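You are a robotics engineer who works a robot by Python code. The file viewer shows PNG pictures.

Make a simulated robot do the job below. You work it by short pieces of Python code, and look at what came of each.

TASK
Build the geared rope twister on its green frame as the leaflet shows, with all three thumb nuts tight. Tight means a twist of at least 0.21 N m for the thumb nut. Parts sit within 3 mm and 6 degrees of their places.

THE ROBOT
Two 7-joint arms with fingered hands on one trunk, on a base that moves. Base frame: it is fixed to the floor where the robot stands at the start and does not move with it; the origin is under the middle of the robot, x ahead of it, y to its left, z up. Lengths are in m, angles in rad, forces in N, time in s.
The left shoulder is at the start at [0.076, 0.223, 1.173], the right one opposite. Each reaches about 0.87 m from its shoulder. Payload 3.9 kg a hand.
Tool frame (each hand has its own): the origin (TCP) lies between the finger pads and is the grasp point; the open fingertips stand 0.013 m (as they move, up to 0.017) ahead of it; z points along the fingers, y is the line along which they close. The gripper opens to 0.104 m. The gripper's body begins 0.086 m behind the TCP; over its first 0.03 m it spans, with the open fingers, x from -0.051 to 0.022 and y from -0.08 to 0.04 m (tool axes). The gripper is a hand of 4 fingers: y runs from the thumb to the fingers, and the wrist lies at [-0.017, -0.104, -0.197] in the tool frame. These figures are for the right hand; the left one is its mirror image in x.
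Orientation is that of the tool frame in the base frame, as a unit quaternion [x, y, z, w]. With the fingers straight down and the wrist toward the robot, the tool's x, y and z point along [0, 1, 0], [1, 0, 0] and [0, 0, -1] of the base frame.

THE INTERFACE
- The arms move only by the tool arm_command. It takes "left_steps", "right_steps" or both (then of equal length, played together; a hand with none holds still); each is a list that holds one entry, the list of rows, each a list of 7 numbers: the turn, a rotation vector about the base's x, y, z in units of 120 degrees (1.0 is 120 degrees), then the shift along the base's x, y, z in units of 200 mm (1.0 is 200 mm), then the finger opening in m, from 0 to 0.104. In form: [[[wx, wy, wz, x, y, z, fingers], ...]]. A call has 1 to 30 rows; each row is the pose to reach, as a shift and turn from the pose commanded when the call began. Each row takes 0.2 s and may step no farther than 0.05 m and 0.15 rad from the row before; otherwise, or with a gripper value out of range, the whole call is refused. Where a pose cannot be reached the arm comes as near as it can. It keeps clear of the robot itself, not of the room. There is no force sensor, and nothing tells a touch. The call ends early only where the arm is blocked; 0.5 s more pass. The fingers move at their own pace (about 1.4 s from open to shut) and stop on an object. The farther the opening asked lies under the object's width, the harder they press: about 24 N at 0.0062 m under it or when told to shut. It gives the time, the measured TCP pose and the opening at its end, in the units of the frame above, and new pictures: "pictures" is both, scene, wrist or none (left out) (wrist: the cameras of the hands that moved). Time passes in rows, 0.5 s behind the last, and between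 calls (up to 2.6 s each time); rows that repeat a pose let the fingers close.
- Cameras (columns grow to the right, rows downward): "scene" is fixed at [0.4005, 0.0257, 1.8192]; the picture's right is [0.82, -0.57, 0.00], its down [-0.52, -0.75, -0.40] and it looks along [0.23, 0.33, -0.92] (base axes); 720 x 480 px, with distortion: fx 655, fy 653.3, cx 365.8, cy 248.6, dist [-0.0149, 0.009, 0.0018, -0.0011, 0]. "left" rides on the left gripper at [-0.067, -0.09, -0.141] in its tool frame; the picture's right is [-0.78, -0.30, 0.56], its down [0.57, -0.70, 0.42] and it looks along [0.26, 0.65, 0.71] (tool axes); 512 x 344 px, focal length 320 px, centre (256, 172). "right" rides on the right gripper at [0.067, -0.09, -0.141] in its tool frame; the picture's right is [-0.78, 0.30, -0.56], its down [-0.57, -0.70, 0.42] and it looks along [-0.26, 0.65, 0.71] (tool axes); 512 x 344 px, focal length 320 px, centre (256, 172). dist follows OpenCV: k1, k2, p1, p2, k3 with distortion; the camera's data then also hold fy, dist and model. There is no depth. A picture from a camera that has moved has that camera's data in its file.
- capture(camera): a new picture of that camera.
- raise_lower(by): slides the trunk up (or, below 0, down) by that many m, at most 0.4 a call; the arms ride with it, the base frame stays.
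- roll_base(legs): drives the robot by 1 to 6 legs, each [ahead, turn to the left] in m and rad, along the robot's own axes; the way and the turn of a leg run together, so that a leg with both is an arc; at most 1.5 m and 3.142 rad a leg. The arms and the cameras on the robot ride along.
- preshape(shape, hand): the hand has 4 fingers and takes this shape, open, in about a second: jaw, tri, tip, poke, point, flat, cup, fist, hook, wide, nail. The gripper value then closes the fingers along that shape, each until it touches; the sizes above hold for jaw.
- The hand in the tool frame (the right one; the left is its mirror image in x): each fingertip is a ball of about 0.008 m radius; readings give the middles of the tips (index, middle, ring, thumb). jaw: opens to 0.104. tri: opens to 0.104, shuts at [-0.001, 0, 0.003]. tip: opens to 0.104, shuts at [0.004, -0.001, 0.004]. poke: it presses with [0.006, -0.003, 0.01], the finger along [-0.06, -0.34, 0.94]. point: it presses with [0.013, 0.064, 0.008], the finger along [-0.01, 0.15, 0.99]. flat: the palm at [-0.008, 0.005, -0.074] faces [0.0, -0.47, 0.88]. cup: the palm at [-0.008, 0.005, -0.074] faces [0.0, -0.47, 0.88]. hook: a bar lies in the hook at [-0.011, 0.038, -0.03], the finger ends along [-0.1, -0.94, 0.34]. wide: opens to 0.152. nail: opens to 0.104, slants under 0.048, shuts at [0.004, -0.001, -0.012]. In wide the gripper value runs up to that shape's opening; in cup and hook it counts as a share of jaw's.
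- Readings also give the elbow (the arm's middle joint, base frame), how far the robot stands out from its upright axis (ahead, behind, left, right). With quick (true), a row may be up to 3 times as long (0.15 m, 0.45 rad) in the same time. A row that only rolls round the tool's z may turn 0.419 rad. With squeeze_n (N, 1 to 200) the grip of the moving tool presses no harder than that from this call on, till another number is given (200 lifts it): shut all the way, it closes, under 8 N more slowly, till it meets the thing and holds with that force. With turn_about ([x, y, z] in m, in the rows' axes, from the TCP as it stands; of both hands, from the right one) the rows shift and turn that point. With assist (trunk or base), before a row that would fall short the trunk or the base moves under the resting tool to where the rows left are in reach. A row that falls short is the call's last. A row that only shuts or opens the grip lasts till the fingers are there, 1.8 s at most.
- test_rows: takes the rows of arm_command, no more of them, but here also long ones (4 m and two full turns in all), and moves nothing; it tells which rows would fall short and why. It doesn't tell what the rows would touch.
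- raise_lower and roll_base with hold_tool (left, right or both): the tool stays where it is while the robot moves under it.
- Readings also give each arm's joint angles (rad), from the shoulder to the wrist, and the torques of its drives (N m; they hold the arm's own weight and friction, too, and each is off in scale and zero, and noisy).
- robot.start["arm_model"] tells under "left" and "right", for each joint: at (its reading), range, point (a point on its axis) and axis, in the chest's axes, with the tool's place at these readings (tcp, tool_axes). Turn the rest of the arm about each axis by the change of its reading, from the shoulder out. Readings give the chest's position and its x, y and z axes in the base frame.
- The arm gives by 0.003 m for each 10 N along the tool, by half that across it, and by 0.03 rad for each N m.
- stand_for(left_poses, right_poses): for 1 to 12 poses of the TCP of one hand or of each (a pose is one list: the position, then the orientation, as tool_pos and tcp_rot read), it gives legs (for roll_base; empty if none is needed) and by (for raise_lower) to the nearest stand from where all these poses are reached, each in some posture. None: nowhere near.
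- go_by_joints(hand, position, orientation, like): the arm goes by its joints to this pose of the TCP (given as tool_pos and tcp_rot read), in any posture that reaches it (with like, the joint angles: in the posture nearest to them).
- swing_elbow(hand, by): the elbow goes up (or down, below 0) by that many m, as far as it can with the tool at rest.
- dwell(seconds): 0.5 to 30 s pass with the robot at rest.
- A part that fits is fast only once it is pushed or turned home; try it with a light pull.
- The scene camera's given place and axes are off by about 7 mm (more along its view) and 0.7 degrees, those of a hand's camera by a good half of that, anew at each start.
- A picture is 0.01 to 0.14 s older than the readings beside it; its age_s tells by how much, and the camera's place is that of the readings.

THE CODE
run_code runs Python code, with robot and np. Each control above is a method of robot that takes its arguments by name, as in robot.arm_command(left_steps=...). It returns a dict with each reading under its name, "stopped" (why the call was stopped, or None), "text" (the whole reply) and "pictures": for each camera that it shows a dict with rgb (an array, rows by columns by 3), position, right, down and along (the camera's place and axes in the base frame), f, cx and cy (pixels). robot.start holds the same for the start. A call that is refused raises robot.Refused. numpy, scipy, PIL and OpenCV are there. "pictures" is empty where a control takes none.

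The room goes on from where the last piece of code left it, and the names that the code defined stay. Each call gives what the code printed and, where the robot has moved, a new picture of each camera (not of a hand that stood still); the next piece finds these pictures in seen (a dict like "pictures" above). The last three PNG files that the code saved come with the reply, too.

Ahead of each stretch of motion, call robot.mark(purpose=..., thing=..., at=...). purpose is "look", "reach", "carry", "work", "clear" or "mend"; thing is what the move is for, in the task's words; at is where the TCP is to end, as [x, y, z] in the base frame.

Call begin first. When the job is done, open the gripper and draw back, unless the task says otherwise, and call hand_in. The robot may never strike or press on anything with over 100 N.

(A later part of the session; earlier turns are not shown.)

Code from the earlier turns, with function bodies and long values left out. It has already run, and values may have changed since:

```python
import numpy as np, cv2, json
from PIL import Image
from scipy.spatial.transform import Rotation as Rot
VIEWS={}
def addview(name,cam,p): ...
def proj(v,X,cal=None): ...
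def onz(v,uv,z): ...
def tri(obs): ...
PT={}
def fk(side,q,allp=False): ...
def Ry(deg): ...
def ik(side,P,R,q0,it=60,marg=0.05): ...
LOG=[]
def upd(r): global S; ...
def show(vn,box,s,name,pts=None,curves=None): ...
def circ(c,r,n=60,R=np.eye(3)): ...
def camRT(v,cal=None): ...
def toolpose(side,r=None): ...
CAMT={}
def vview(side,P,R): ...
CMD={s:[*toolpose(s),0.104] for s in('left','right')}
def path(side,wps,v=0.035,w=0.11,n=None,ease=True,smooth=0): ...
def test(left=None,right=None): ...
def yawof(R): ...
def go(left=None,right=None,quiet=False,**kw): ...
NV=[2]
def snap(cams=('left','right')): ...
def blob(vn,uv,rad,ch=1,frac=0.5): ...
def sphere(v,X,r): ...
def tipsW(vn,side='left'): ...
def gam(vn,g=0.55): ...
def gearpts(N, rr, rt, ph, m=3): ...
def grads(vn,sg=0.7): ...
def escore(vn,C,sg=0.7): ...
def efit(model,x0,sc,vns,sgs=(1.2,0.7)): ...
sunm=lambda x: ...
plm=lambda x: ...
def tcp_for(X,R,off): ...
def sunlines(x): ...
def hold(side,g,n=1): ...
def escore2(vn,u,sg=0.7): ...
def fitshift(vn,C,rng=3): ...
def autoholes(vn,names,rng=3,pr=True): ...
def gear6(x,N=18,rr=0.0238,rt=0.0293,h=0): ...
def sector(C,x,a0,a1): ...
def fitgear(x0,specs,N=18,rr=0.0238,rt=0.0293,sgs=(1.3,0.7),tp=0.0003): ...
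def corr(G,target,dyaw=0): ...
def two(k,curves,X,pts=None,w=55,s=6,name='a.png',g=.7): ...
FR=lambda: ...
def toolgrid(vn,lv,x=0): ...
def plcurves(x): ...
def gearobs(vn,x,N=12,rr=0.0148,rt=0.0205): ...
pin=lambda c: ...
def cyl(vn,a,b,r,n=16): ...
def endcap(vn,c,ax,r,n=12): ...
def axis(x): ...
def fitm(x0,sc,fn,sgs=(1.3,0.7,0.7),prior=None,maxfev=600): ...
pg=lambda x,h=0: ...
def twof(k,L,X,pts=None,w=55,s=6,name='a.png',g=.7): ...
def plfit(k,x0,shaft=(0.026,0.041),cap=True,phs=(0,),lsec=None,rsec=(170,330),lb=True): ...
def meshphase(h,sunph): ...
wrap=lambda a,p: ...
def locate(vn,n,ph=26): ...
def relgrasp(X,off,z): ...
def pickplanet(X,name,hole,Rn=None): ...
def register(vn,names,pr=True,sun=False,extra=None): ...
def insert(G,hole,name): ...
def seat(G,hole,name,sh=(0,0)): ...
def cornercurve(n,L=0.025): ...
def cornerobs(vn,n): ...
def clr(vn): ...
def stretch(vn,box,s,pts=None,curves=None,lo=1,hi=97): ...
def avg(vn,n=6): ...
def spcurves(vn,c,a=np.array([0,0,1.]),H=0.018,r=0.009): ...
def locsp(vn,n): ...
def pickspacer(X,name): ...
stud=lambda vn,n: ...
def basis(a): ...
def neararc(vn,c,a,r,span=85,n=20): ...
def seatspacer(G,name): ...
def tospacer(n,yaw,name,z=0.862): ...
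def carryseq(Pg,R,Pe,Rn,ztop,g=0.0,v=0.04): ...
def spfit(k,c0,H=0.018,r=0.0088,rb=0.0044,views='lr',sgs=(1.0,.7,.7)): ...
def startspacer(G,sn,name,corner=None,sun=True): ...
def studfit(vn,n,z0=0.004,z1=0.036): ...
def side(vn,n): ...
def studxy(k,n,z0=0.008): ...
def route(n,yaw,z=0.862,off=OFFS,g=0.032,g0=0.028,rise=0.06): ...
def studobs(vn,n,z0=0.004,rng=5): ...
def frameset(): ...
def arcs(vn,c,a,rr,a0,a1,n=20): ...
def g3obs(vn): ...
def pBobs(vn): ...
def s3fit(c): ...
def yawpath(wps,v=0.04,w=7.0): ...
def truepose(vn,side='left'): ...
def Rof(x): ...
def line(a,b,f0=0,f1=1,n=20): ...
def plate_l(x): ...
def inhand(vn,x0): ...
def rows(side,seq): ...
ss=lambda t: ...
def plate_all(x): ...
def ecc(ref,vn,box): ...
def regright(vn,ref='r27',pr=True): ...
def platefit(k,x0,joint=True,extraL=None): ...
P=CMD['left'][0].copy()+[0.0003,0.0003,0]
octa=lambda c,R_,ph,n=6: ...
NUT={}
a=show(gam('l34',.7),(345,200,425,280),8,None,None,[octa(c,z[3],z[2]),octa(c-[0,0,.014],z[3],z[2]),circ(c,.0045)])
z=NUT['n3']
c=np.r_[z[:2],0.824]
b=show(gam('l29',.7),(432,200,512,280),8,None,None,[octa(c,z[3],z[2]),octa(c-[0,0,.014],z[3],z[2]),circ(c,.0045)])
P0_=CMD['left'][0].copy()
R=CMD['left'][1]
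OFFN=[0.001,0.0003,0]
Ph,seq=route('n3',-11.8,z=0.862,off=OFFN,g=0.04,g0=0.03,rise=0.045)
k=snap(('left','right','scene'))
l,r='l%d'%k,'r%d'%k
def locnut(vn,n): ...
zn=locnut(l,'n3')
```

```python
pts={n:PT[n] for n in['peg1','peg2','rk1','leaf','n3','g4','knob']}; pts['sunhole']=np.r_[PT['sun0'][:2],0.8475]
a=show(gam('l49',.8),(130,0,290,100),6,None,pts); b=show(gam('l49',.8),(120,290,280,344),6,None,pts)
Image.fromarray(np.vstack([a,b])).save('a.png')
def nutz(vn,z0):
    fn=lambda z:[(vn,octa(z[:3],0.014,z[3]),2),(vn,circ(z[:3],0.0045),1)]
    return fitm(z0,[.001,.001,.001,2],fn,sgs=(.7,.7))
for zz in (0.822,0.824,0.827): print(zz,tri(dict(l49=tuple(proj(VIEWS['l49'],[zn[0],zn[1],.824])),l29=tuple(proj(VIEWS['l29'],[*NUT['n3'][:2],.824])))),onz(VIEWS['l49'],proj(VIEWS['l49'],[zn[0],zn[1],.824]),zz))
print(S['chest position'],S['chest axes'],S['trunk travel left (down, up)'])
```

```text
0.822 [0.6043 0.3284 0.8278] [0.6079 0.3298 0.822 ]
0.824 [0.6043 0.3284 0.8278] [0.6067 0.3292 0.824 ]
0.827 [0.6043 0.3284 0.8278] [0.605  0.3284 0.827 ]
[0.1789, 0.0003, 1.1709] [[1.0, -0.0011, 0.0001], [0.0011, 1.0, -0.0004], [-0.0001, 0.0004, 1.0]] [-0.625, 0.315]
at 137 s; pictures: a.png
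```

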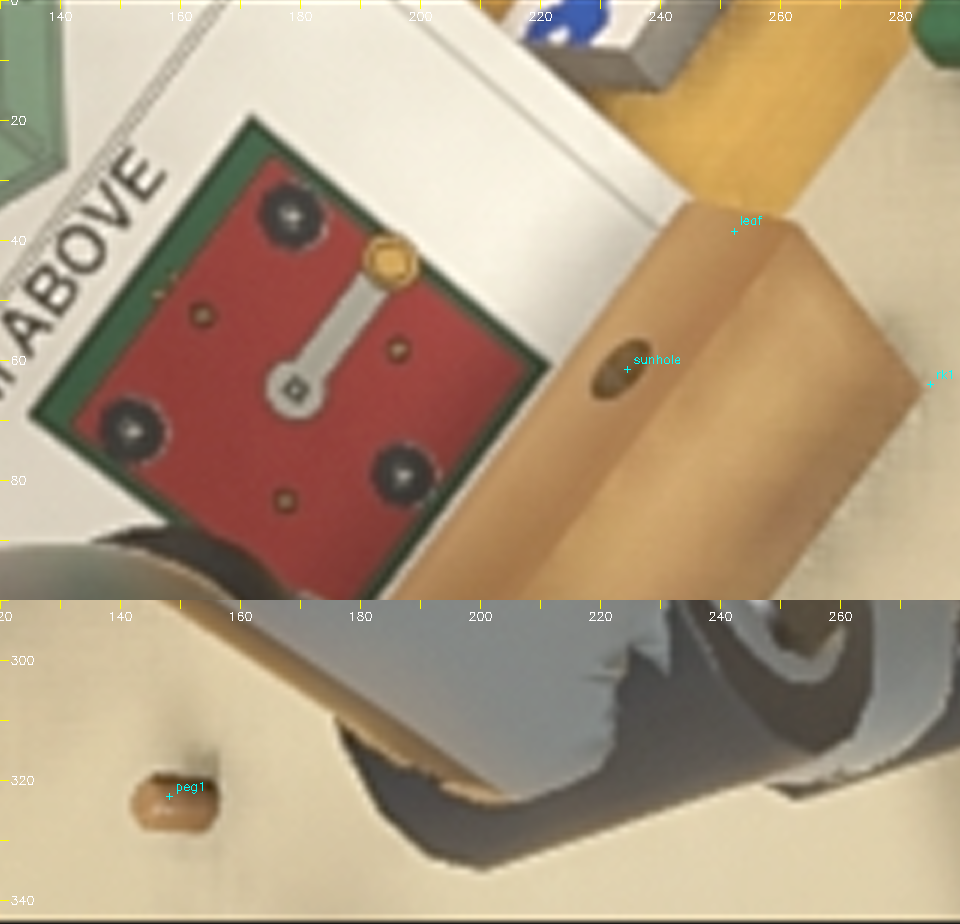

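```python
def testyaw(P,ys,via=0.96):
    P0_=CMD['left'][0]; y0=yawof(CMD['left'][1]); rr=[[0,0,0,0,0,(via-P0_[2])/0.2,0.03],[0,0,(0-y0)/120,*((np.r_[P[:2],via]-P0_)/0.2),0.03]]
    rr+=[[0,0,(y-y0)/120,*((np.array(P)-P0_)/0.2),0.03] for y in ys]
    print(ys,robot.test_rows(left_steps=[[list(map(float,x)) for x in rr]])['text'].split('\n')[0])
for n in ('S1','S2','S3'):
    print(n); P=np.r_[PT[n][:2],0.913]
    testyaw(P,[20,40,50,60,70,80,90,100]); testyaw(P,[-40,-80,-90,-100,-110,-120,-130,-140,-160,-180,-200])
for sh in (0,0.0002,0.001):
    try: print(sh,robot.test_rows(left_steps=[[[0,0,-0.19,0,0,-sh/0.2,0.04]]])['text'].split('\n')[0])
    except Exception as e: print(sh,e)
```

```text
S1
[20, 40, 50, 60, 70, 80, 90, 100] left hand would fall short: row 2, 3, 4, 5, 6, 7, 8, 9, 10 (row 2: joint 1, 2 at its end (1 is at the shoulder); short by 0.023 m and 0.017 rad; another posture of the arm reaches the last pose; with assist the robot looks for a place from which the rows are in reach)
[-40, -80, -90, -100, -110, -120, -130, -140, -160, -180, -200] left hand would fall short: row 2, 3, 4, 5, 6, 7, 8, 9, 10, 11, 12, 13 (row 2: joint 1, 2 at its end (1 is at the shoulder); short by 0.023 m and 0.017 rad; another posture of the arm reaches the last pose; with assist the robot looks for a place from which the rows are in reach)
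S2
[20, 40, 50, 60, 70, 80, 90, 100] left hand would fall short: row 2, 3, 4, 5, 6, 7, 8, 9, 10 (row 2: joint 1, 2 at its end (1 is at the shoulder); short by 0.11 m and 0.052 rad; another posture of the arm reaches the last pose; with assist the robot looks for a place from which the rows are in reach)
[-40, -80, -90, -100, -110, -120, -130, -140, -160, -180, -200] left hand would fall short: row 2, 3, 4, 5, 6, 7, 8, 9, 10, 11, 12, 13 (row 2: joint 1, 2 at its end (1 is at the shoulder); short by 0.11 m and 0.052 rad; no clear posture reaches the last pose from here; it does with the base 0.1 m ahead and 0.0 to the left; it does with the tool turned by [-0.175, -0.489, 0.0] rad about the base axes; with assist the robot looks for a place from which the rows are in reach)
S3
[20, 40, 50, 60, 70, 80, 90, 100] left hand would fall short: row 2, 3, 4, 5, 6, 7, 8, 9, 10 (row 2: joint 1, 2 at its end (1 is at the shoulder); short by 0.024 m and 0.017 rad; another posture of the arm reaches the last pose; with assist the robot looks for a place from which the rows are in reach)
[-40, -80, -90, -100, -110, -120, -130, -140, -160, -180, -200] left hand would fall short: row 2, 3, 4, 5, 6, 7, 8, 9, 10, 11, 12, 13 (row 2: joint 1, 2 at its end (1 is at the shoulder); short by 0.024 m and 0.017 rad; another posture of the arm reaches the last pose; with assist the robot looks for a place from which the rows are in reach)
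0 every row is in reach
0.0002 every row is in reach
0.001 every row is in reach
at 137 s; pictures: scene
```

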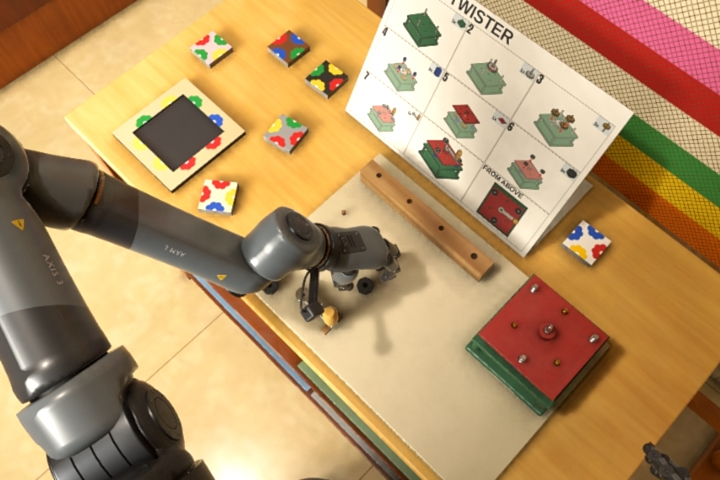

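```python
q=np.array(S['left_joint angles']); chest=np.array(S['chest position']); print(S['left_elbow'])
p0,R0_,pts,axs=fk('left',q,True)
def selfmotion(q,sgn,n=40):
    out=[]; prev=None
    for i in range(n):
        p,r,pts,axs=fk('left',q,True); J=np.r_[np.cross(axs,p-pts).T,0.3*axs.T]; nv=np.linalg.svd(J)[2][-1]
        if prev is None: nv*=sgn*np.sign(nv[1])
        elif nv@prev<0: nv=-nv
        prev=nv; q=q+0.1*nv
        for _ in range(3):
            p,r,pts,axs=fk('left',q,True); J=np.r_[np.cross(axs,p-pts).T,0.3*axs.T]; q=q+np.linalg.pinv(J)@np.r_[p0-p,0.3*Rot.from_matrix(R0_@r.T).as_rotvec()]
        out.append((q.copy(),pts[3]+chest))
    return out
for qq,e in selfmotion(q,-1,32)[::3]: print(np.round(qq,2),np.round(e,3))
for x in LOG[-3:]: print(x['left_joint angles'],x['left_elbow'])
```

```text
[0.27, 0.4932, 1.2755]
[ 0.25  2.02 -1.03  2.39  0.23 -0.33  1.49] [0.264 0.494 1.277]
[ 0.46  2.01 -1.24  2.4   0.25 -0.35  1.44] [0.261 0.495 1.273]
[ 0.66  2.   -1.45  2.41  0.26 -0.36  1.4 ] [0.259 0.497 1.27 ]
[ 0.87  2.   -1.66  2.42  0.27 -0.37  1.37] [0.257 0.498 1.267]
[ 1.08  2.   -1.88  2.42  0.28 -0.38  1.34] [0.255 0.499 1.264]
[ 1.29  2.   -2.09  2.42  0.29 -0.39  1.3 ] [0.253 0.499 1.261]
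[ 1.5   2.01 -2.3   2.41  0.3  -0.4   1.27] [0.25  0.5   1.257]
[ 1.71  2.02 -2.51  2.41  0.32 -0.41  1.22] [0.246 0.5   1.253]
[ 1.91  2.05 -2.71  2.4   0.35 -0.43  1.16] [0.241 0.5   1.246]
[ 2.11  2.09 -2.89  2.4   0.41 -0.47  1.07] [0.233 0.501 1.233]
[ 2.28  2.19 -3.02  2.4   0.49 -0.54  0.92] [0.218 0.5   1.21 ]
[0.976, 0.871, -1.152, 2.002, 0.586, -1.552, 1.559] [0.4878, 0.3894, 1.093]
[0.974, 0.873, -1.15, 2.005, 0.588, -1.553, 1.557] [0.4878, 0.3894, 1.093]
[0.183, 2.025, -0.958, 2.384, 0.215, -0.325, 1.515] [0.27, 0.4932, 1.2755]
at 137 s; pictures: none, as the robot has not moved
```

```python
for qq,e in selfmotion(q,1,32)[::3]: print(np.round(qq,2),np.round(e,3))
def testw(wps):
    P0_=CMD['left'][0]; y0=yawof(CMD['left'][1])
    rr=[[0,0,(y-y0)/120,*((np.array(P)-P0_)/0.2),0.03] for P,y in wps]
    t=robot.test_rows(left_steps=[[list(map(float,x)) for x in rr]])['text'].split('\n')[0]; print(t[:170]); return t
N=np.array([0.6045,0.3285,0])
for via in ([((0.66,0.36,0.93),-12),((0.74,0.3,0.96),-10)],[((0.61,0.31,0.93),-40),((0.7,0.25,0.96),-40)],[((0.61,0.31,0.93),-70),((0.7,0.25,0.96),-60)],[((0.61,0.33,1.0),-12),((0.7,0.25,1.0),0)]):
    testw([(N+[0,0,.826],-12),(N+[0,0,.87],-12)]+via+[((0.79,0.16,0.94),0),((0.79,0.16,0.915),40),((0.79,0.16,0.915),-100)])
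```

```text
[ 0.12  2.03 -0.89  2.38  0.2  -0.32  1.54] [0.267 0.492 1.281]
[-0.08  2.06 -0.7   2.35  0.13 -0.29  1.64] [0.272 0.488 1.288]
[-0.24  2.1  -0.56  2.32  0.02 -0.26  1.79] [0.28  0.482 1.298]
[-0.34  2.15 -0.47  2.28 -0.14 -0.22  1.99] [0.289 0.475 1.308]
[-0.4   2.2  -0.41  2.24 -0.32 -0.19  2.21] [0.298 0.469 1.317]
[-0.45  2.24 -0.37  2.21 -0.5  -0.16  2.43] [0.306 0.462 1.324]
[-0.48  2.28 -0.33  2.17 -0.68 -0.14  2.66] [0.314 0.455 1.331]
[-0.51  2.33 -0.29  2.15 -0.86 -0.13  2.89] [0.322 0.447 1.338]
[-0.53  2.38 -0.25  2.12 -1.04 -0.13  3.12] [0.331 0.438 1.346]
[-0.56  2.45 -0.22  2.11 -1.2  -0.15  3.35] [0.344 0.423 1.356]
[-0.6   2.59 -0.21  2.1  -1.31 -0.23  3.57] [0.366 0.394 1.37 ]
every row is in reach
every row is in reach
every row is in reach
left hand would fall short: row 4, 5, 6, 7 (row 4: joint 2, 7 at its end (1 is at the shoulder); short by 0.062 m and 0.122 rad; another posture of the arm reaches the la
at 137 s; pictures: scene
```

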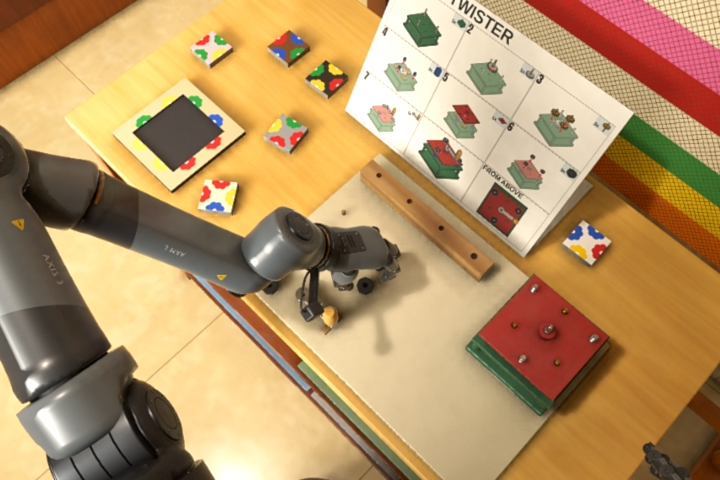

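```python
pre=[(N+[0,0,.826],-12),(N+[0,0,.87],-12),((0.66,0.36,0.93),-12),((0.74,0.3,0.96),-10)]
for n in ('S1','S2','S3'):
    P=np.r_[PT[n][:2],0.913]; print(n)
    testw(pre+[(P+[0,0,.05],0)]+[(P,y) for y in (0,30,40,50,60,70,80,90)])
    testw(pre+[(P+[0,0,.05],0)]+[(P,y) for y in (0,-50,-80,-90,-100,-110,-120,-130,-140,-160,-180)])
for Pq,y in ((N+[0,0,.826],-12),(np.array([0.66,0.36,0.90]),-12),(np.array([0.65,0.33,0.87]),-30)):
    qq,e=ik('left',Pq-chest,Ry(y),q,100); p0,R0_=fk('left',qq); print(Pq,y,np.round(qq,2))
    for s in(-1,1): print('  ',[np.round(a[[0,1,2,6]],1).tolist()+[round(e[2],2)] for a,e in selfmotion(qq,s,30)[::5]])
```

```text
S1
every row is in reach
every row is in reach
S2
every row is in reach
left hand would fall short: row 15, 16 (row 15: the arm is stretched; short by 0.002 m and 0.349 rad; no clear posture reaches the last pose from here; it does with the b
S3
every row is in reach
every row is in reach
[0.6045 0.3285 0.826 ] -12 [ 0.15  1.89 -0.97  2.31  0.16 -0.36  1.47]
   [[0.1, 1.9, -0.9, 1.5, np.float64(1.24)], [-0.2, 1.8, -0.5, 1.4, np.float64(1.23)], [-0.5, 1.7, -0.3, 1.1, np.float64(1.2)], [-0.5, 1.5, -0.1, 0.8, np.float64(1.14)], [-0.5, 1.1, -0.1, 0.5, np.float64(1.06)], [-0.4, 0.8, 0.0, 0.2, np.float64(0.98)]]
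   [[0.2, 1.9, -1.0, 1.5, np.float64(1.24)], [0.6, 1.9, -1.4, 1.5, np.float64(1.24)], [0.9, 1.9, -1.8, 1.5, np.float64(1.25)], [1.2, 1.9, -2.1, 1.6, np.float64(1.25)], [1.6, 1.9, -2.5, 1.6, np.float64(1.25)], [1.9, 1.9, -2.8, 1.7, np.float64(1.26)]]
[0.66 0.36 0.9 ] -12 [ 0.13  1.98 -0.66  2.29  0.94 -0.38  0.91]
   [[0.2, 2.0, -0.7, 0.9, np.float64(1.27)], [0.6, 2.0, -1.1, 0.9, np.float64(1.27)], [0.9, 2.0, -1.4, 0.9, np.float64(1.27)], [1.2, 2.0, -1.8, 0.9, np.float64(1.26)], [1.6, 2.0, -2.2, 0.8, np.float64(1.26)], [1.9, 2.0, -2.5, 0.8, np.float64(1.26)]]
   [[0.1, 2.0, -0.6, 0.9, np.float64(1.28)], [-0.3, 2.1, -0.3, 1.1, np.float64(1.3)], [-0.4, 2.2, -0.3, 1.4, np.float64(1.32)], [-0.4, 2.3, -0.3, 1.7, np.float64(1.33)], [-0.5, 2.3, -0.3, 2.1, np.float64(1.33)], [-0.5, 2.3, -0.2, 2.4, np.float64(1.33)]]
[0.65 0.33 0.87] -30 [ 0.21  1.86 -0.71  2.27  1.26 -0.37  0.31]
   [[0.1, 1.8, -0.6, 0.3, np.float64(1.24)], [-0.2, 1.7, -0.3, 0.2, np.float64(1.21)], [-0.3, 1.5, -0.1, 0.1, np.float64(1.13)], [-0.2, 1.1, 0.0, -0.0, np.float64(1.04)], [-0.2, 0.8, 0.1, -0.2, np.float64(0.96)], [-0.1, 0.4, 0.2, -0.4, np.float64(0.91)]]
   [[0.3, 1.9, -0.8, 0.3, np.float64(1.24)], [0.6, 1.9, -1.1, 0.3, np.float64(1.25)], [1.0, 1.9, -1.5, 0.3, np.float64(1.25)], [1.3, 1.9, -1.9, 0.4, np.float64(1.26)], [1.6, 1.9, -2.2, 0.4, np.float64(1.26)], [2.0, 1.8, -2.6, 0.4, np.float64(1.27)]]
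at 137 s; pictures: scene
```

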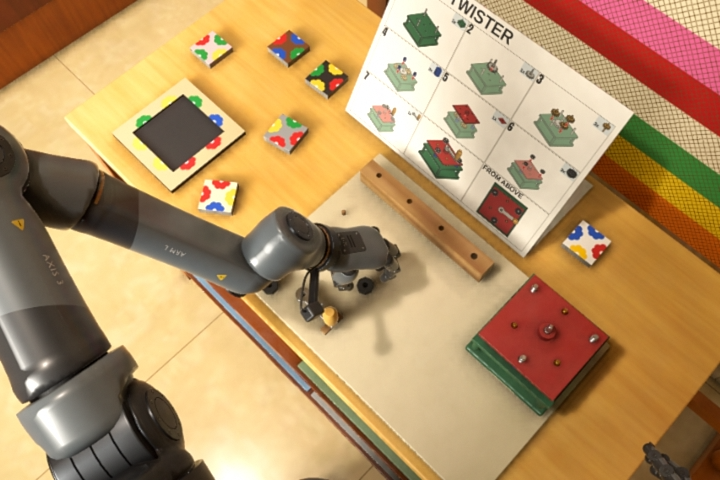

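```python
ZN=0.8255
def picknut(l,zn,name):
    X=onz(VIEWS[l],proj(VIEWS[l],[zn[0],zn[1],.824]),ZN); R=CMD['left'][1]; Pg=relgrasp(X,OFFN,0.8258)
    robot.mark(purpose='reach',thing=name,at=Pg.tolist())
    go(path('left',[(Pg,R,0.038)],n=5)); go(hold('left',0.0,4),squeeze_n=14); k=snap(('left',))
    return Pg,R,k
Pg,R,k=picknut('l49',zn,'first thumb nut')
def nutfit_l(vn,c0,ph):
    fn=lambda z:[(vn,octa(np.r_[z[:2],c0[2]],0.014,z[2]),2),(vn,circ(np.r_[z[:2],c0[2]],0.0045),2)]
    z,s=fitm(np.r_[c0[:2],ph],[.001,.001,3],fn,sgs=(1.5,1,.7)); Pm,Rm=truepose(vn); c=np.r_[z[:2],c0[2]]
    print(vn,'nut',c,'phase',round(z[2],1),round(s,3),'in tool',np.round(Rm.T@(c-Pm)*1000,1),'rel',round(wrap(z[2]-yawof(Rm)-22.5,45),1)); return z,fn(z)
Pm,Rm=toolpose('left'); c0=Pm+Rm@OFFN; c0[2]=ZN
z,L=nutfit_l('l%d'%k,c0,11)
Image.fromarray(stretch('l%d'%k,(215,180,325,290),7,None,[C for _,C,_ in L])).save('a.png')
```

```text
left P [0.6062 0.3291 0.8258] err mm [0.7 0.2 0. ] rot err deg [-0.16  0.02  0.03] yaw -11.8 gap 0.0388
  q [0.152, 1.892, -0.984, 2.304, 0.133, -0.358, 1.503] tq [6.71, 12.03, 8.93, 0.68, -0.51, 0.15, -0.02]
  tips [[-0.0088, 0.0275, 0.0038], [0.0116, 0.0274, 0.0042], [0.0301, -0.0075, -0.0543], [0.0001, -0.0271, 0.0029]]
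left P [0.6062 0.3289 0.8261] err mm [ 0.7 -0.   0.3] rot err deg [-0.16  0.02  0.03] yaw -11.8 gap 0.0213
  q [0.152, 1.892, -0.984, 2.304, 0.134, -0.358, 1.503] tq [6.93, 11.46, 8.96, 0.64, -0.45, 0.15, -0.03]
  tips [[-0.0081, 0.0178, 0.0044], [0.0113, 0.0135, 0.0035], [0.03, -0.007, -0.0597], [0.0004, -0.0196, 0.0021]]
views 50
l50 nut [0.6056 0.3295 0.8255] phase 13.4 0.288 in tool [-0.9 -0.8  2.1] rel 2.6
at 140 s; pictures: scene, left, a.png
```

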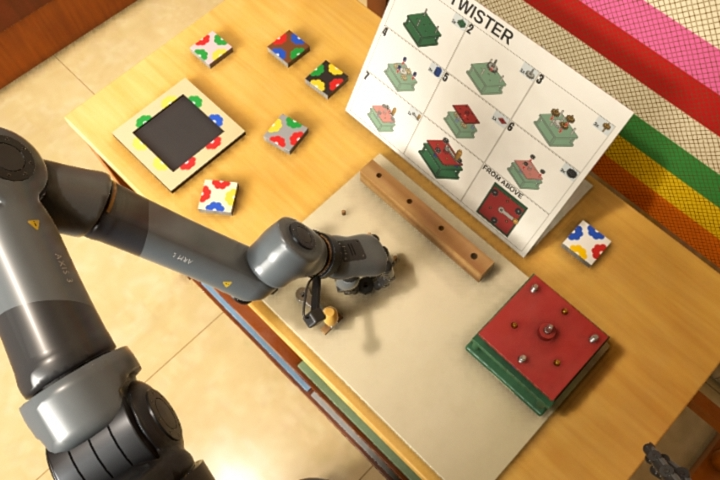

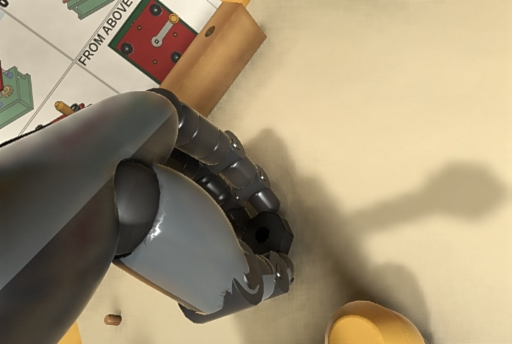

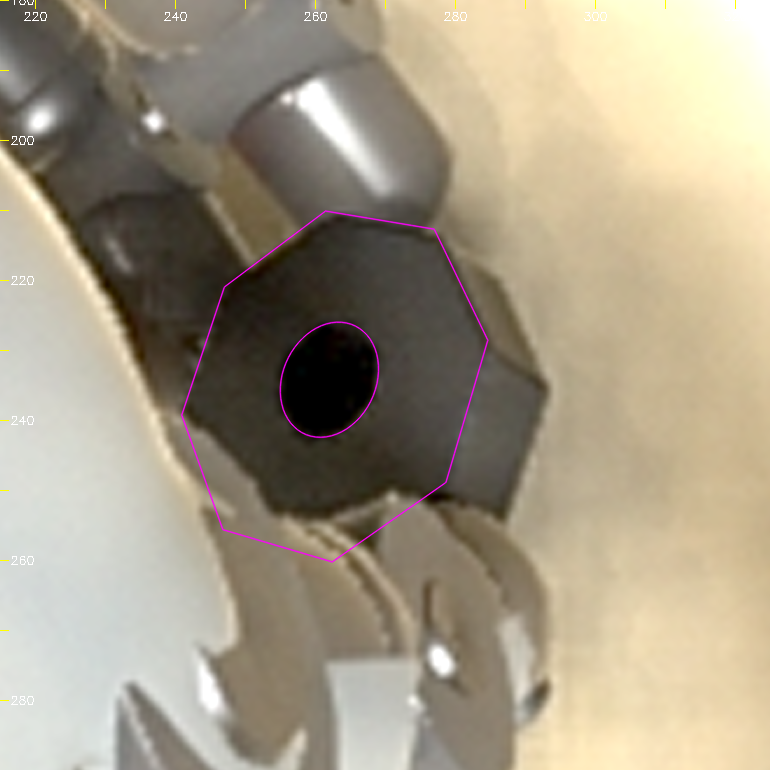

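```python
D=[]
for vn,v in VIEWS.items():
    if vn[0]=='l' and 'S' in v and vn!='l1':
        d=v.get('d'); v['d']=np.zeros(6); Pc,Rc=truepose(vn); v['d']=d if d is not None else np.zeros(6)
        Pm,Rm=toolpose('left',v['S']); D.append(np.r_[(Pc-Pm)*1000,Rot.from_matrix(Rc@Rm.T).as_rotvec()*1000])
D=np.array(D); print(D.mean(0),D.std(0)); print(D[-4:])
Rn=Ry(20); Pe=tcp_for([*PT['S1'][:2],0.9335],Rn,[-0.0005,-0.0008,0])
def arcseq(Pg,R,vias,g=0.0,v=0.04,w=0.11):
    seq=[(Pg+[0,0,h],R,g) for h in (0.004,0.012,0.026)]; keep=list(CMD['left']); CMD['left']=list(seq[-1])
    seq+=path('left',[(np.array(p),Ry(y),g) for p,y in vias],v=v,w=w,smooth=1); CMD['left']=keep; return seq
seq=arcseq(Pg,R,[((0.612,0.332,0.88),-12),((0.66,0.35,0.93),-12),((0.735,0.29,0.96),-5),(Pe+[-0.01,0.025,0.025],17),(Pe+[0,0,0.01],20),(Pe,20)])
print(len(seq)); test(seq);
```

```text
[ 0.8542  0.0819  1.4544 -1.202   0.6503 -1.5313] [0.8501 0.7527 0.905  1.6668 1.4256 1.552 ]
[[ 0.5348  0.3833  0.0159 -0.5686  1.5724 -1.9746]
 [-0.6092 -0.2938  1.6926 -0.2903  1.1693  0.0373]
 [ 1.4069  0.9161  1.968   0.1388 -0.451  -0.5909]
 [ 0.3487  1.3322  1.4988 -0.3249 -1.5112  0.0564]]
15
every row is in reach
left fingertips at the last pose, as now bent (base frame): [[0.812, 0.16, 0.93], [0.802, 0.177, 0.931], [0.776, 0.187, 0.994], [0.774, 0.155, 0.932]]
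at 140 s; pictures: scene
```

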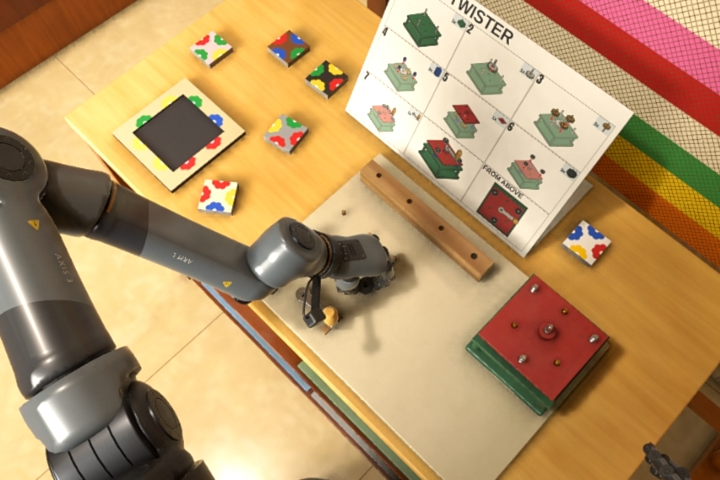

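```python
Rs=[];ts=[]
for vn,v in VIEWS.items():
    if vn[0]=='l' and 'S' in v and vn!='l1':
        Pm,Rm=toolpose('left',v['S']); Rs.append(Rm.T@v['R0']); ts.append(Rm.T@(v['position']-Pm))
print('old',CAMT['left'][1]); CAMT['left']=(Rot.from_matrix(Rs).mean().as_matrix(),np.mean(ts,0)); print('new',CAMT['left'][1],np.std(ts,0))
def snap(cams=('left','right'),n=0):
    k=NV[0]; NV[0]+=1
    for c in cams:
        r=robot.capture(camera=c); v=addview(c[0]+str(k),c,r['pictures'][c]); v['S']={a:b for a,b in S.items() if a!='pictures'}
        if c=='left':
            camRT(v); w=vview('left',*toolpose('left')); v['position']=(v['position']+w['position'])/2; v['R0']=Rot.from_matrix([v['R0'],w['R0']]).mean().as_matrix()
        if n: avg(c[0]+str(k),n)
    print('views',k); return k
robot.mark(purpose='carry',thing='first thumb nut',at=Pe.tolist())
go(seq); k=snap(n=2); l,r='l%d'%k,'r%d'%k; regright(r)
c=np.r_[PT['S1'][:2],0.933]
def nutcurves(c,ph): return [octa(c,0.014,ph),octa(c-[0,0,.009],0.014,ph),circ(c,0.0045),circ(c-[0,0,.0155],0.008)]
stud2=lambda vn,n:cyl(vn,np.r_[PT[n][:2],0.8965],PT[n]-[0,0,0.001],0.004,8)+[circ(PT[n],0.003)]
twof(k,[(v,C,1) for v in(l,r) for C in nutcurves(c,13.4+31.8)+stud2(v,'S1')],c-[0,0,.015],None,w=42,s=8,g=.55)
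```

```text
old [-0.0676 -0.0903 -0.1378]
new [-0.067  -0.0898 -0.1394] [0.0009 0.001  0.0009]
left P [0.793  0.1619 0.9341] err mm [0.7 0.4 0.6] rot err deg [ 0.25 -0.04 -0.21] yaw 19.8 gap 0.0199
  q [0.819, 0.888, -0.897, 1.95, 0.553, -1.573, 1.395] tq [16.44, 5.47, 12.38, 2.29, -1.23, 0.38, -0.03]
  tips [[-0.0085, 0.0176, 0.0029], [0.0113, 0.0135, 0.0035], [0.03, -0.0048, -0.064], [-0.0001, -0.0198, 0.0024]]
views 51
g4 [0.06 0.  ] 0.93; g3 [-0.03  0.06] 0.96; g2 [ 0.   -0.01] 0.88; [-0.3 -1.   0.1 -0.3  0.7 -0.3]
at 144 s; pictures: scene, left, a.png
```

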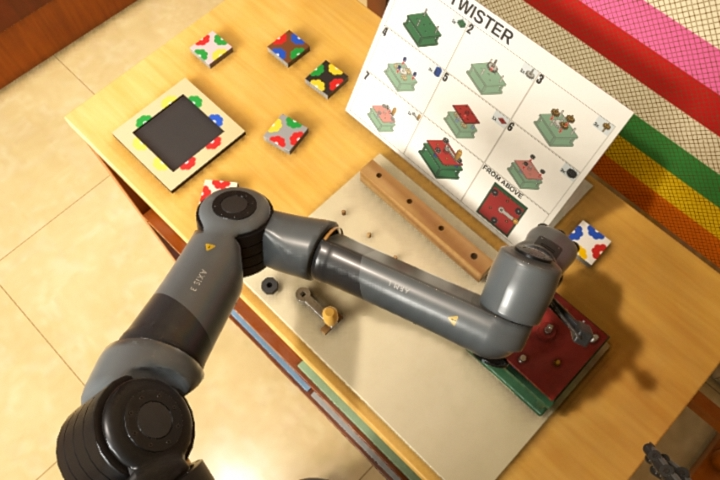

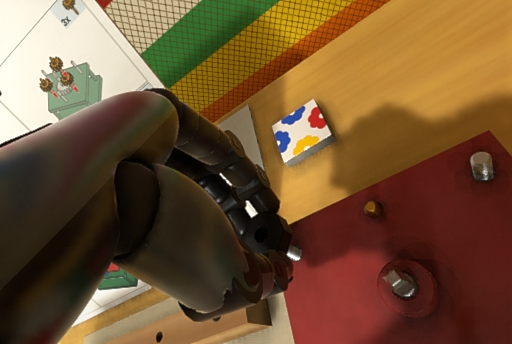

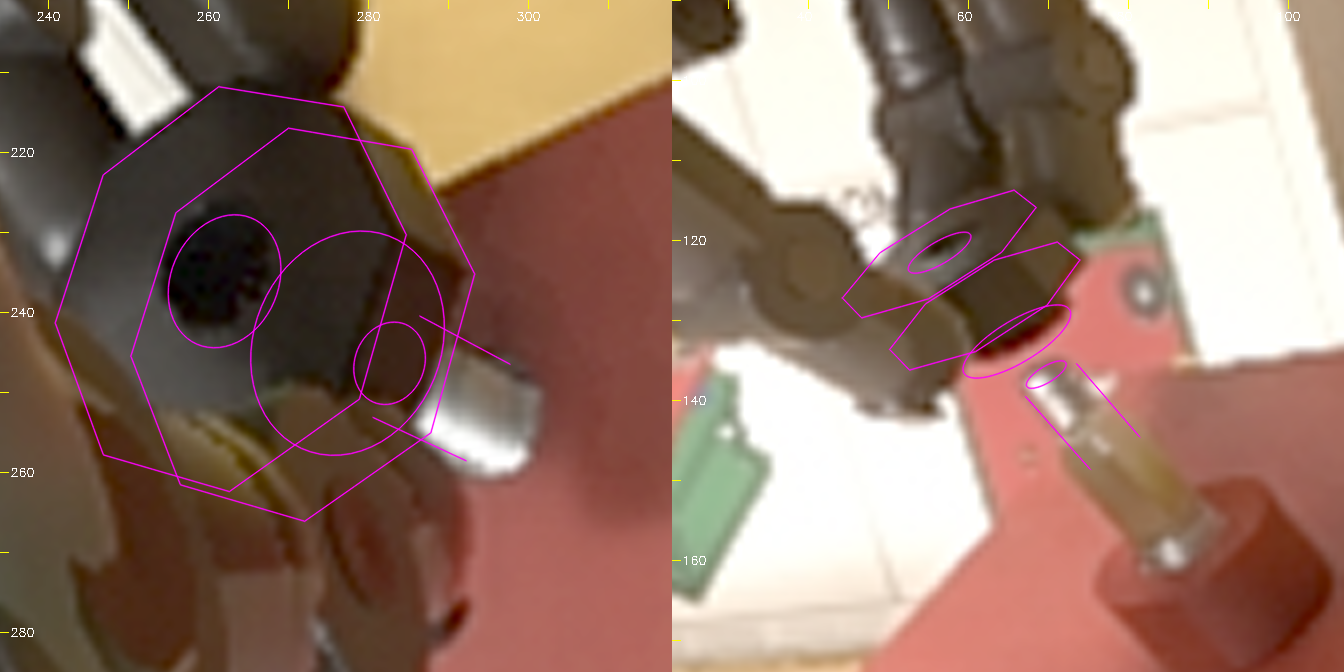

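```python
ZP=0.8965; Z=np.array([0,0,1.])
def studcurve(vn,n,top=0.002):
    base=np.r_[PT[n][:2],ZP]; a,b=cyl(vn,base,PT[n]-[0,0,top],0.004,8); arc=neararc(vn,base,Z,0.0042,85,10)
    if np.linalg.norm(arc[0]-a[0])>np.linalg.norm(arc[0]-b[0]): a,b=b,a
    return np.r_[a[::-1],arc,b]
def obs(vn,C,c,rng=2,tag=''):
    d,sc=fitshift(vn,C,rng); print(vn,tag,np.round(d,1),round(sc,2),end='; '); return c,proj(VIEWS[vn],c)+d
def stop_(vn,n): 
    return obs(vn,np.r_[arcs(vn,PT[n]-[0,0,.001],Z,0.004,95,265,10),studcurve(vn,n)],PT[n],2,n)
def bossobs(vn): c=np.r_[PT['sun'][:2],0.911]; return obs(vn,circ(c,0.0115,40),c,2,'boss')
clr(l); register(l,[],extra=[stop_(l,'S2'),bossobs(l),obs(l,studcurve(l,'S1',0.008),np.r_[PT['S1'][:2],0.9],2,'S1')])
HN=0.0095; HT=0.0145
def nutfn(k,views='lr'):
    l,r='l%d'%k,'r%d'%k; yaw=yawof(CMD['left'][1])
    def fn(z):
        Rn=Rot.from_rotvec(np.radians([z[4],z[5],0])).as_matrix(); c=z[:3]; a=Rn[:,2]; T=lambda C:C@Rn.T+c
        V=lambda i,h:np.array([.014*np.cos(np.radians(z[3]+45*i)),.014*np.sin(np.radians(z[3]+45*i)),-h])
        E=lambda i0,i1,h:T(np.concatenate([line(V(i,h),V(i+1,h),0,1,6)[:(None if i==i1-1 else -1)] for i in range(i0,i1)]))
        i=lambda ang:int(np.round((ang-fn.ph)/45))
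        L=[(l,T(circ([0,0,0],.0045,30)),2.5),(l,E(i(yaw-157),i(yaw+22),0),2),(l,E(i(yaw-112),i(yaw-22),HN),1.5)]
        if 'r' in views: L+=[(r,T(circ([0,0,0],.0045,20)),.7),(r,neararc(r,c-a*HT,a,0.008,60),.8),(r,E(i(180),i(360),0),.7)]
        return L
    return fn
def nutfit(k,c0,ph,views='lr',sgs=(1,.7,.7),zfix=False):
    fn=nutfn(k,views); fn.ph=ph
    z,s=fitm(np.r_[c0,ph,0,0],[.0007,.0007,1e-6 if zfix else .0007,2,1.5,1.5],fn,sgs=sgs,prior=lambda z:2e-4*(z[4]**2+z[5]**2),maxfev=400)
    Pm,Rm=truepose('l%d'%k); print('nut',np.round(z,4),round(s,3),'bottom',np.round(z[:3]-axis(z)*HT,4),'in tool',np.round(Rm.T@(z[:3]-Pm)*1000,1),'rel',round(wrap(z[3]-yawof(Rm)-22.5,45),1)); return z,fn(z)
def twos(k,L,X,w=36,s=9,name='a.png'):
    ims=[]
    for c in 'lr':
        u=proj(VIEWS[c+str(k)],X).astype(int); u=np.maximum(u,w); ims.append(stretch(c+str(k),(u[0]-w,u[1]-w,u[0]+w,u[1]+w),s,None,[C for vn,C,_ in L if vn==c+str(k)],hi=75))
    Image.fromarray(np.hstack(ims)).save(name)
c0=tri({l:(261,233.5),r:(56.5,120.5)}); print(c0)
G,L=nutfit(k,c0,45); print(PT['S1'])
twos(k,L+[(v,studcurve(v,'S1'),1) for v in(l,r)],G[:3]-[0,0,.012])
```

```text
l51 S2 [-0.6  1. ] 0.41; l51 boss [-0.9  1.5] 0.21; l51 S1 [0.4 1.2] 0.43; l51 d [ 0.7 -0.1  0.3  0.3 -0.5 -0. ] res [[0.0, 0.3], [0.3, -0.2], [-0.8, -0.1]]
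[0.793  0.1606 0.9338]
nut [ 0.7933  0.1606  0.9335 41.5706  0.0715  1.0826] 0.334 bottom [0.793  0.1606 0.919 ] in tool [-0.6 -0.6 -0.2] rel -0.7
[0.7917 0.1608 0.9114]
at 144 s; pictures: a.png
```

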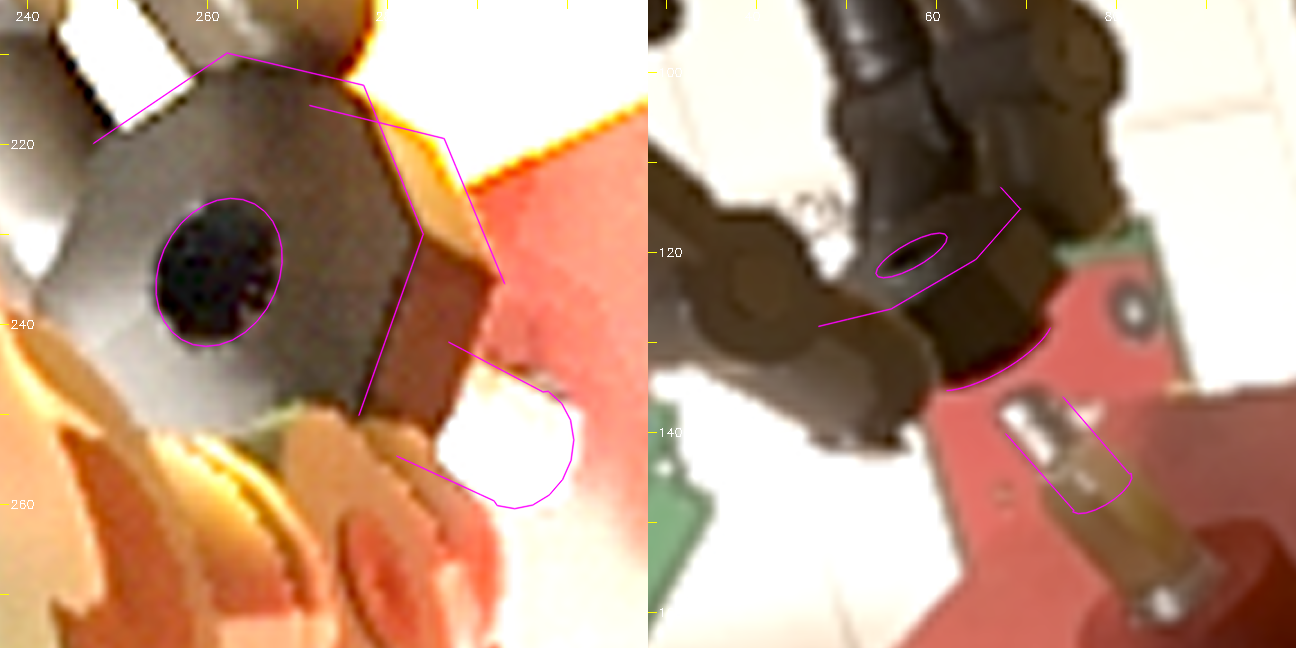

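```python
tg=np.r_[PT['S1'][:2]+[0,-0.0002],0.9270]
Gc=G.copy(); Gc[4:]*=0.7; P,R=corr(Gc,tg)
robot.mark(purpose='carry',thing='first thumb nut',at=P.tolist())
go([(P+[0,0,0.004],R,0.0),(P+[0,0,0.0015],R,0.0),(P,R,0.0)]); k=snap(n=2); l,r='l%d'%k,'r%d'%k; regright(r)
register(l,[],extra=[stop_(l,'S2'),bossobs(l),obs(l,studcurve(l,'S1',0.010),np.r_[PT['S1'][:2],0.9],2,'S1')])
G,L=nutfit(k,tg,G[3]); print(PT['S1'])
twos(k,L+[(v,studcurve(v,'S1'),1) for v in(l,r)],G[:3]-[0,0,.012])
```

```text
left P [0.7907 0.1614 0.927 ] err mm [-0.1 -0.1 -0. ] rot err deg [-0.16  0.06 -0.21] yaw 19.8 gap 0.0199
  q [0.799, 0.892, -0.902, 1.958, 0.532, -1.553, 1.407] tq [16.28, 5.47, 12.25, 2.18, -1.1, 0.18, -0.04]
  tips [[-0.0085, 0.0176, 0.0029], [0.0113, 0.0135, 0.0035], [0.03, -0.0048, -0.064], [-0.0001, -0.0198, 0.0024]]
views 52
g4 [ 0.06 -0.05] 0.93; g3 [-0.12 -0.02] 0.94; g2 [-0.13 -0.14] 0.84; [-0.6 -1.   0.2 -0.3  0.6 -0.4]
l52 S2 [-0.8  2.4] 0.39; l52 boss [-1.   3.2] 0.25; l52 S1 [1. 2.] 0.38; l52 d [ 0.5 -0.1  0.1  0.3 -1.1 -0. ] res [[0.1, 0.2], [0.2, -0.6], [-1.5, 0.0]]
nut [ 0.792   0.1603  0.9274 42.6401 -2.2     2.6189] 0.306 bottom [0.7914 0.1597 0.9129] in tool [-0.7 -0.2 -0.1] rel 0.4
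[0.7917 0.1608 0.9114]
at 145 s; pictures: scene, left, a.png
```

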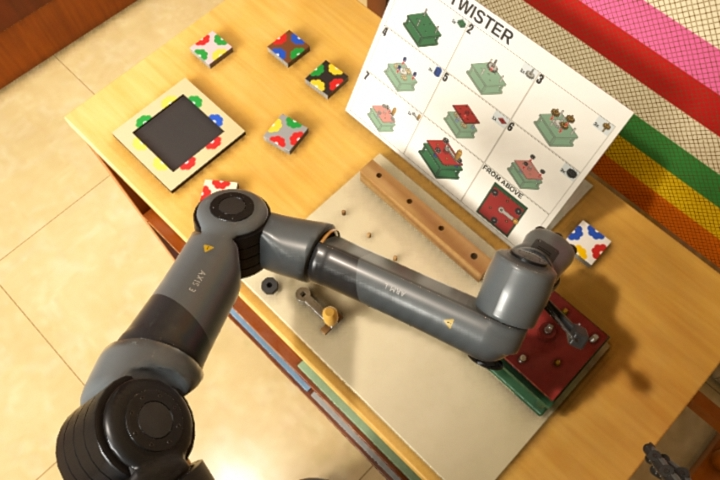

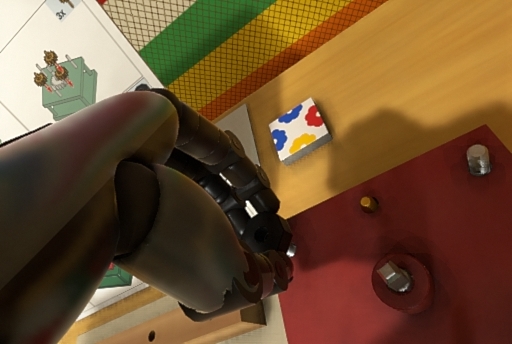

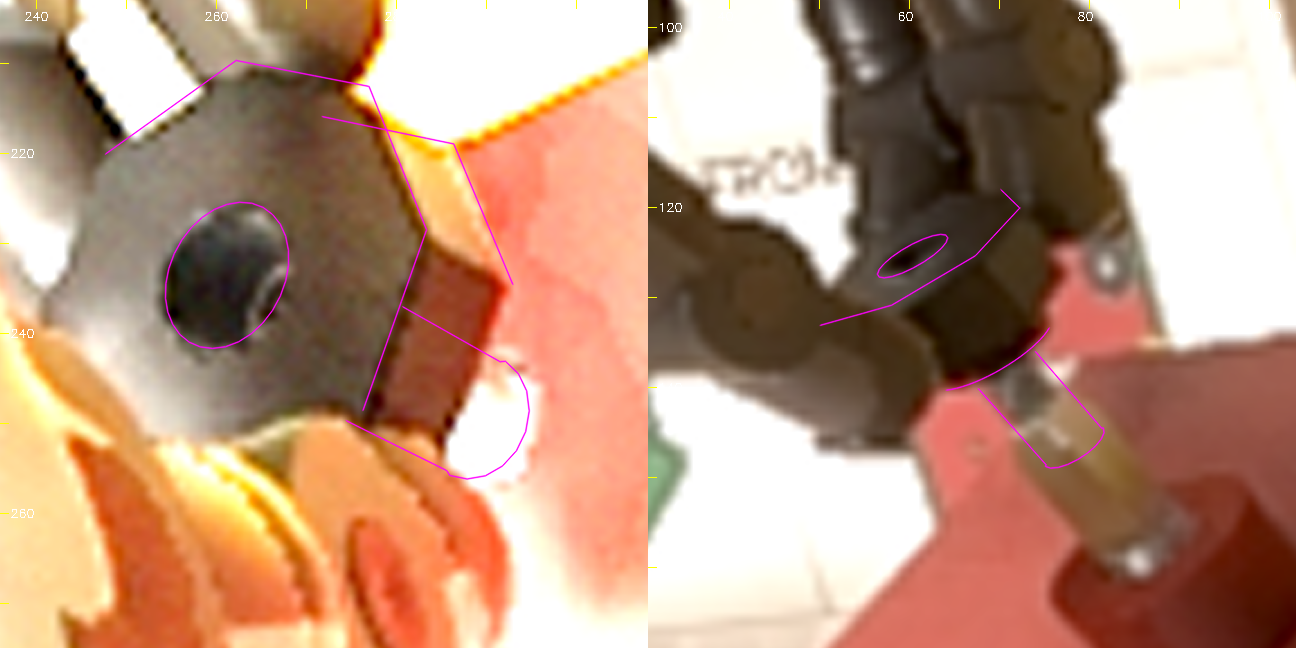

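```python
P=CMD['left'][0].copy()+[-0.0003,0.0002,0]; R=CMD['left'][1]
robot.mark(purpose='carry',thing='first thumb nut',at=(P-[0,0,0.005]).tolist())
go([(P-[0,0,h],R,0.0) for h in (0.001,0.002,0.003,0.004,0.005)]); k=snap(n=2); l,r='l%d'%k,'r%d'%k; regright(r)
register(l,[],extra=[stop_(l,'S2'),bossobs(l)])
G,L=nutfit(k,np.r_[PT['S1'][:2],toolpose('left')[0][2]],G[3]); print(PT['S1'])
twos(k,L+[(v,studcurve(v,'S1'),1) for v in(l,r)],G[:3]-[0,0,.012])
```

```text
left P [0.7915 0.1619 0.9209] err mm [ 1.   0.2 -1.1] rot err deg [-0.16  0.06 -0.21] yaw 19.8 gap 0.0199
  q [0.792, 0.89, -0.906, 1.955, 0.524, -1.545, 1.41] tq [16.0, 5.24, 12.15, 2.04, -1.22, 0.34, -0.04]
  tips [[-0.0085, 0.0176, 0.0029], [0.0113, 0.0135, 0.0035], [0.03, -0.0048, -0.064], [-0.0001, -0.0198, 0.0024]]
views 53
g4 [-0.04 -0.03] 0.93; g3 [-0.16 -0.02] 0.93; g2 [-0.24 -0.05] 0.83; [-0.5 -0.7  0.2 -0.4  0.7 -0.5]
l53 S2 [-0.7  1.1] 0.4; l53 boss [-0.4  1.2] 0.25; l53 d [ 0.6  0.4  0.2  0.1 -0.4 -0. ] res [[0.1, 0.0], [-0.1, -0.1]]
nut [ 0.7913  0.1598  0.9227 33.6319  0.348   1.5936] 0.282 bottom [0.7909 0.1599 0.9082] in tool [-1.  -1.1 -1.1] rel -8.6
[0.7917 0.1608 0.9114]
at 146 s; pictures: scene, left, a.png
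```

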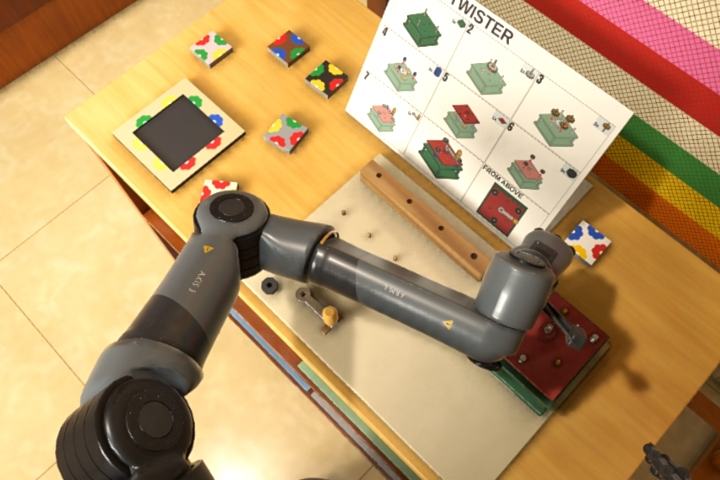

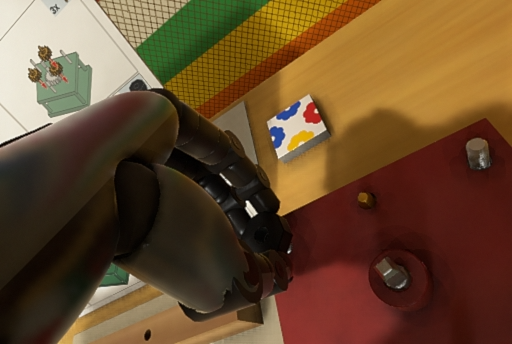

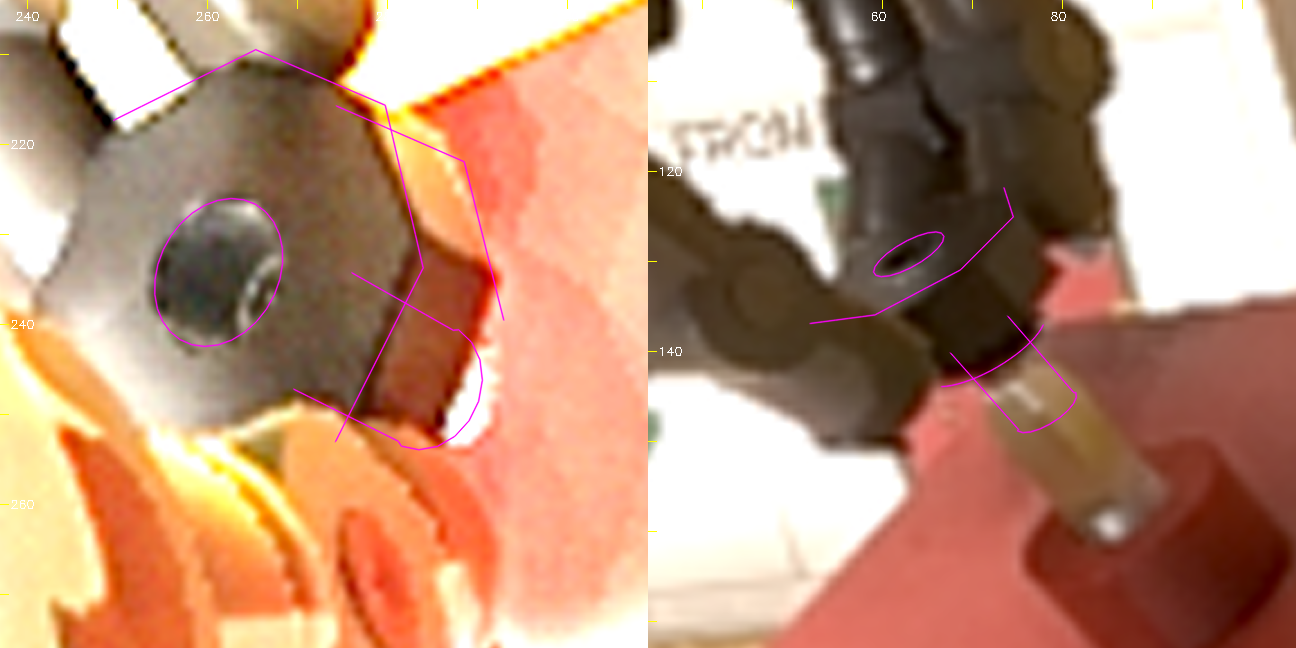

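```python
P=CMD['left'][0].copy(); R=CMD['left'][1]
robot.mark(purpose='carry',thing='first thumb nut',at=(P-[0,0,0.004]).tolist())
go([(P-[0,0,h],R,0.0) for h in (0.0013,0.0027,0.004)]); k=snap(n=2); l,r='l%d'%k,'r%d'%k; regright(r)
register(l,[],extra=[stop_(l,'S2'),bossobs(l)])
G,L=nutfit(k,np.r_[PT['S1'][:2],toolpose('left')[0][2]],42); print(PT['S1'])
twos(k,L+[(v,studcurve(v,'S1'),1) for v in(l,r)],G[:3]-[0,0,.012])
```

```text
left P [0.7905 0.1619 0.9187] err mm [0.  0.2 0.7] rot err deg [-0.16  0.06 -0.21] yaw 19.8 gap 0.0193
  q [0.803, 0.902, -0.927, 1.955, 0.531, -1.532, 1.424] tq [16.26, 5.47, 12.61, 1.98, -1.32, 0.48, -0.02]
  tips [[-0.0077, 0.018, 0.0046], [0.0111, 0.0143, 0.0042], [0.03, -0.0048, -0.064], [-0.0006, -0.0188, 0.0021]]
views 54
g4 [ 0.08 -0.17] 0.93; g3 [-0.09 -0.1 ] 0.92; g2 [-0.13 -0.15] 0.81; [-0.8 -0.8  0.2 -0.3  0.6 -0.4]
l54 S2 [-1.8  0.4] 0.39; l54 boss [-1.9  1. ] 0.25; l54 d [ 0.3  0.4  0.1  0.8 -0.2  0.2] res [[0.0, 0.1], [0.0, -0.2]]
nut [ 0.7918  0.1598  0.9185 45.46   -2.7375  3.4942] 0.26 bottom [0.791  0.1591 0.9041] in tool [-1.2 -0.  -0.4] rel 3.2
[0.7917 0.1608 0.9114]
at 147 s; pictures: scene, left, a.png
```

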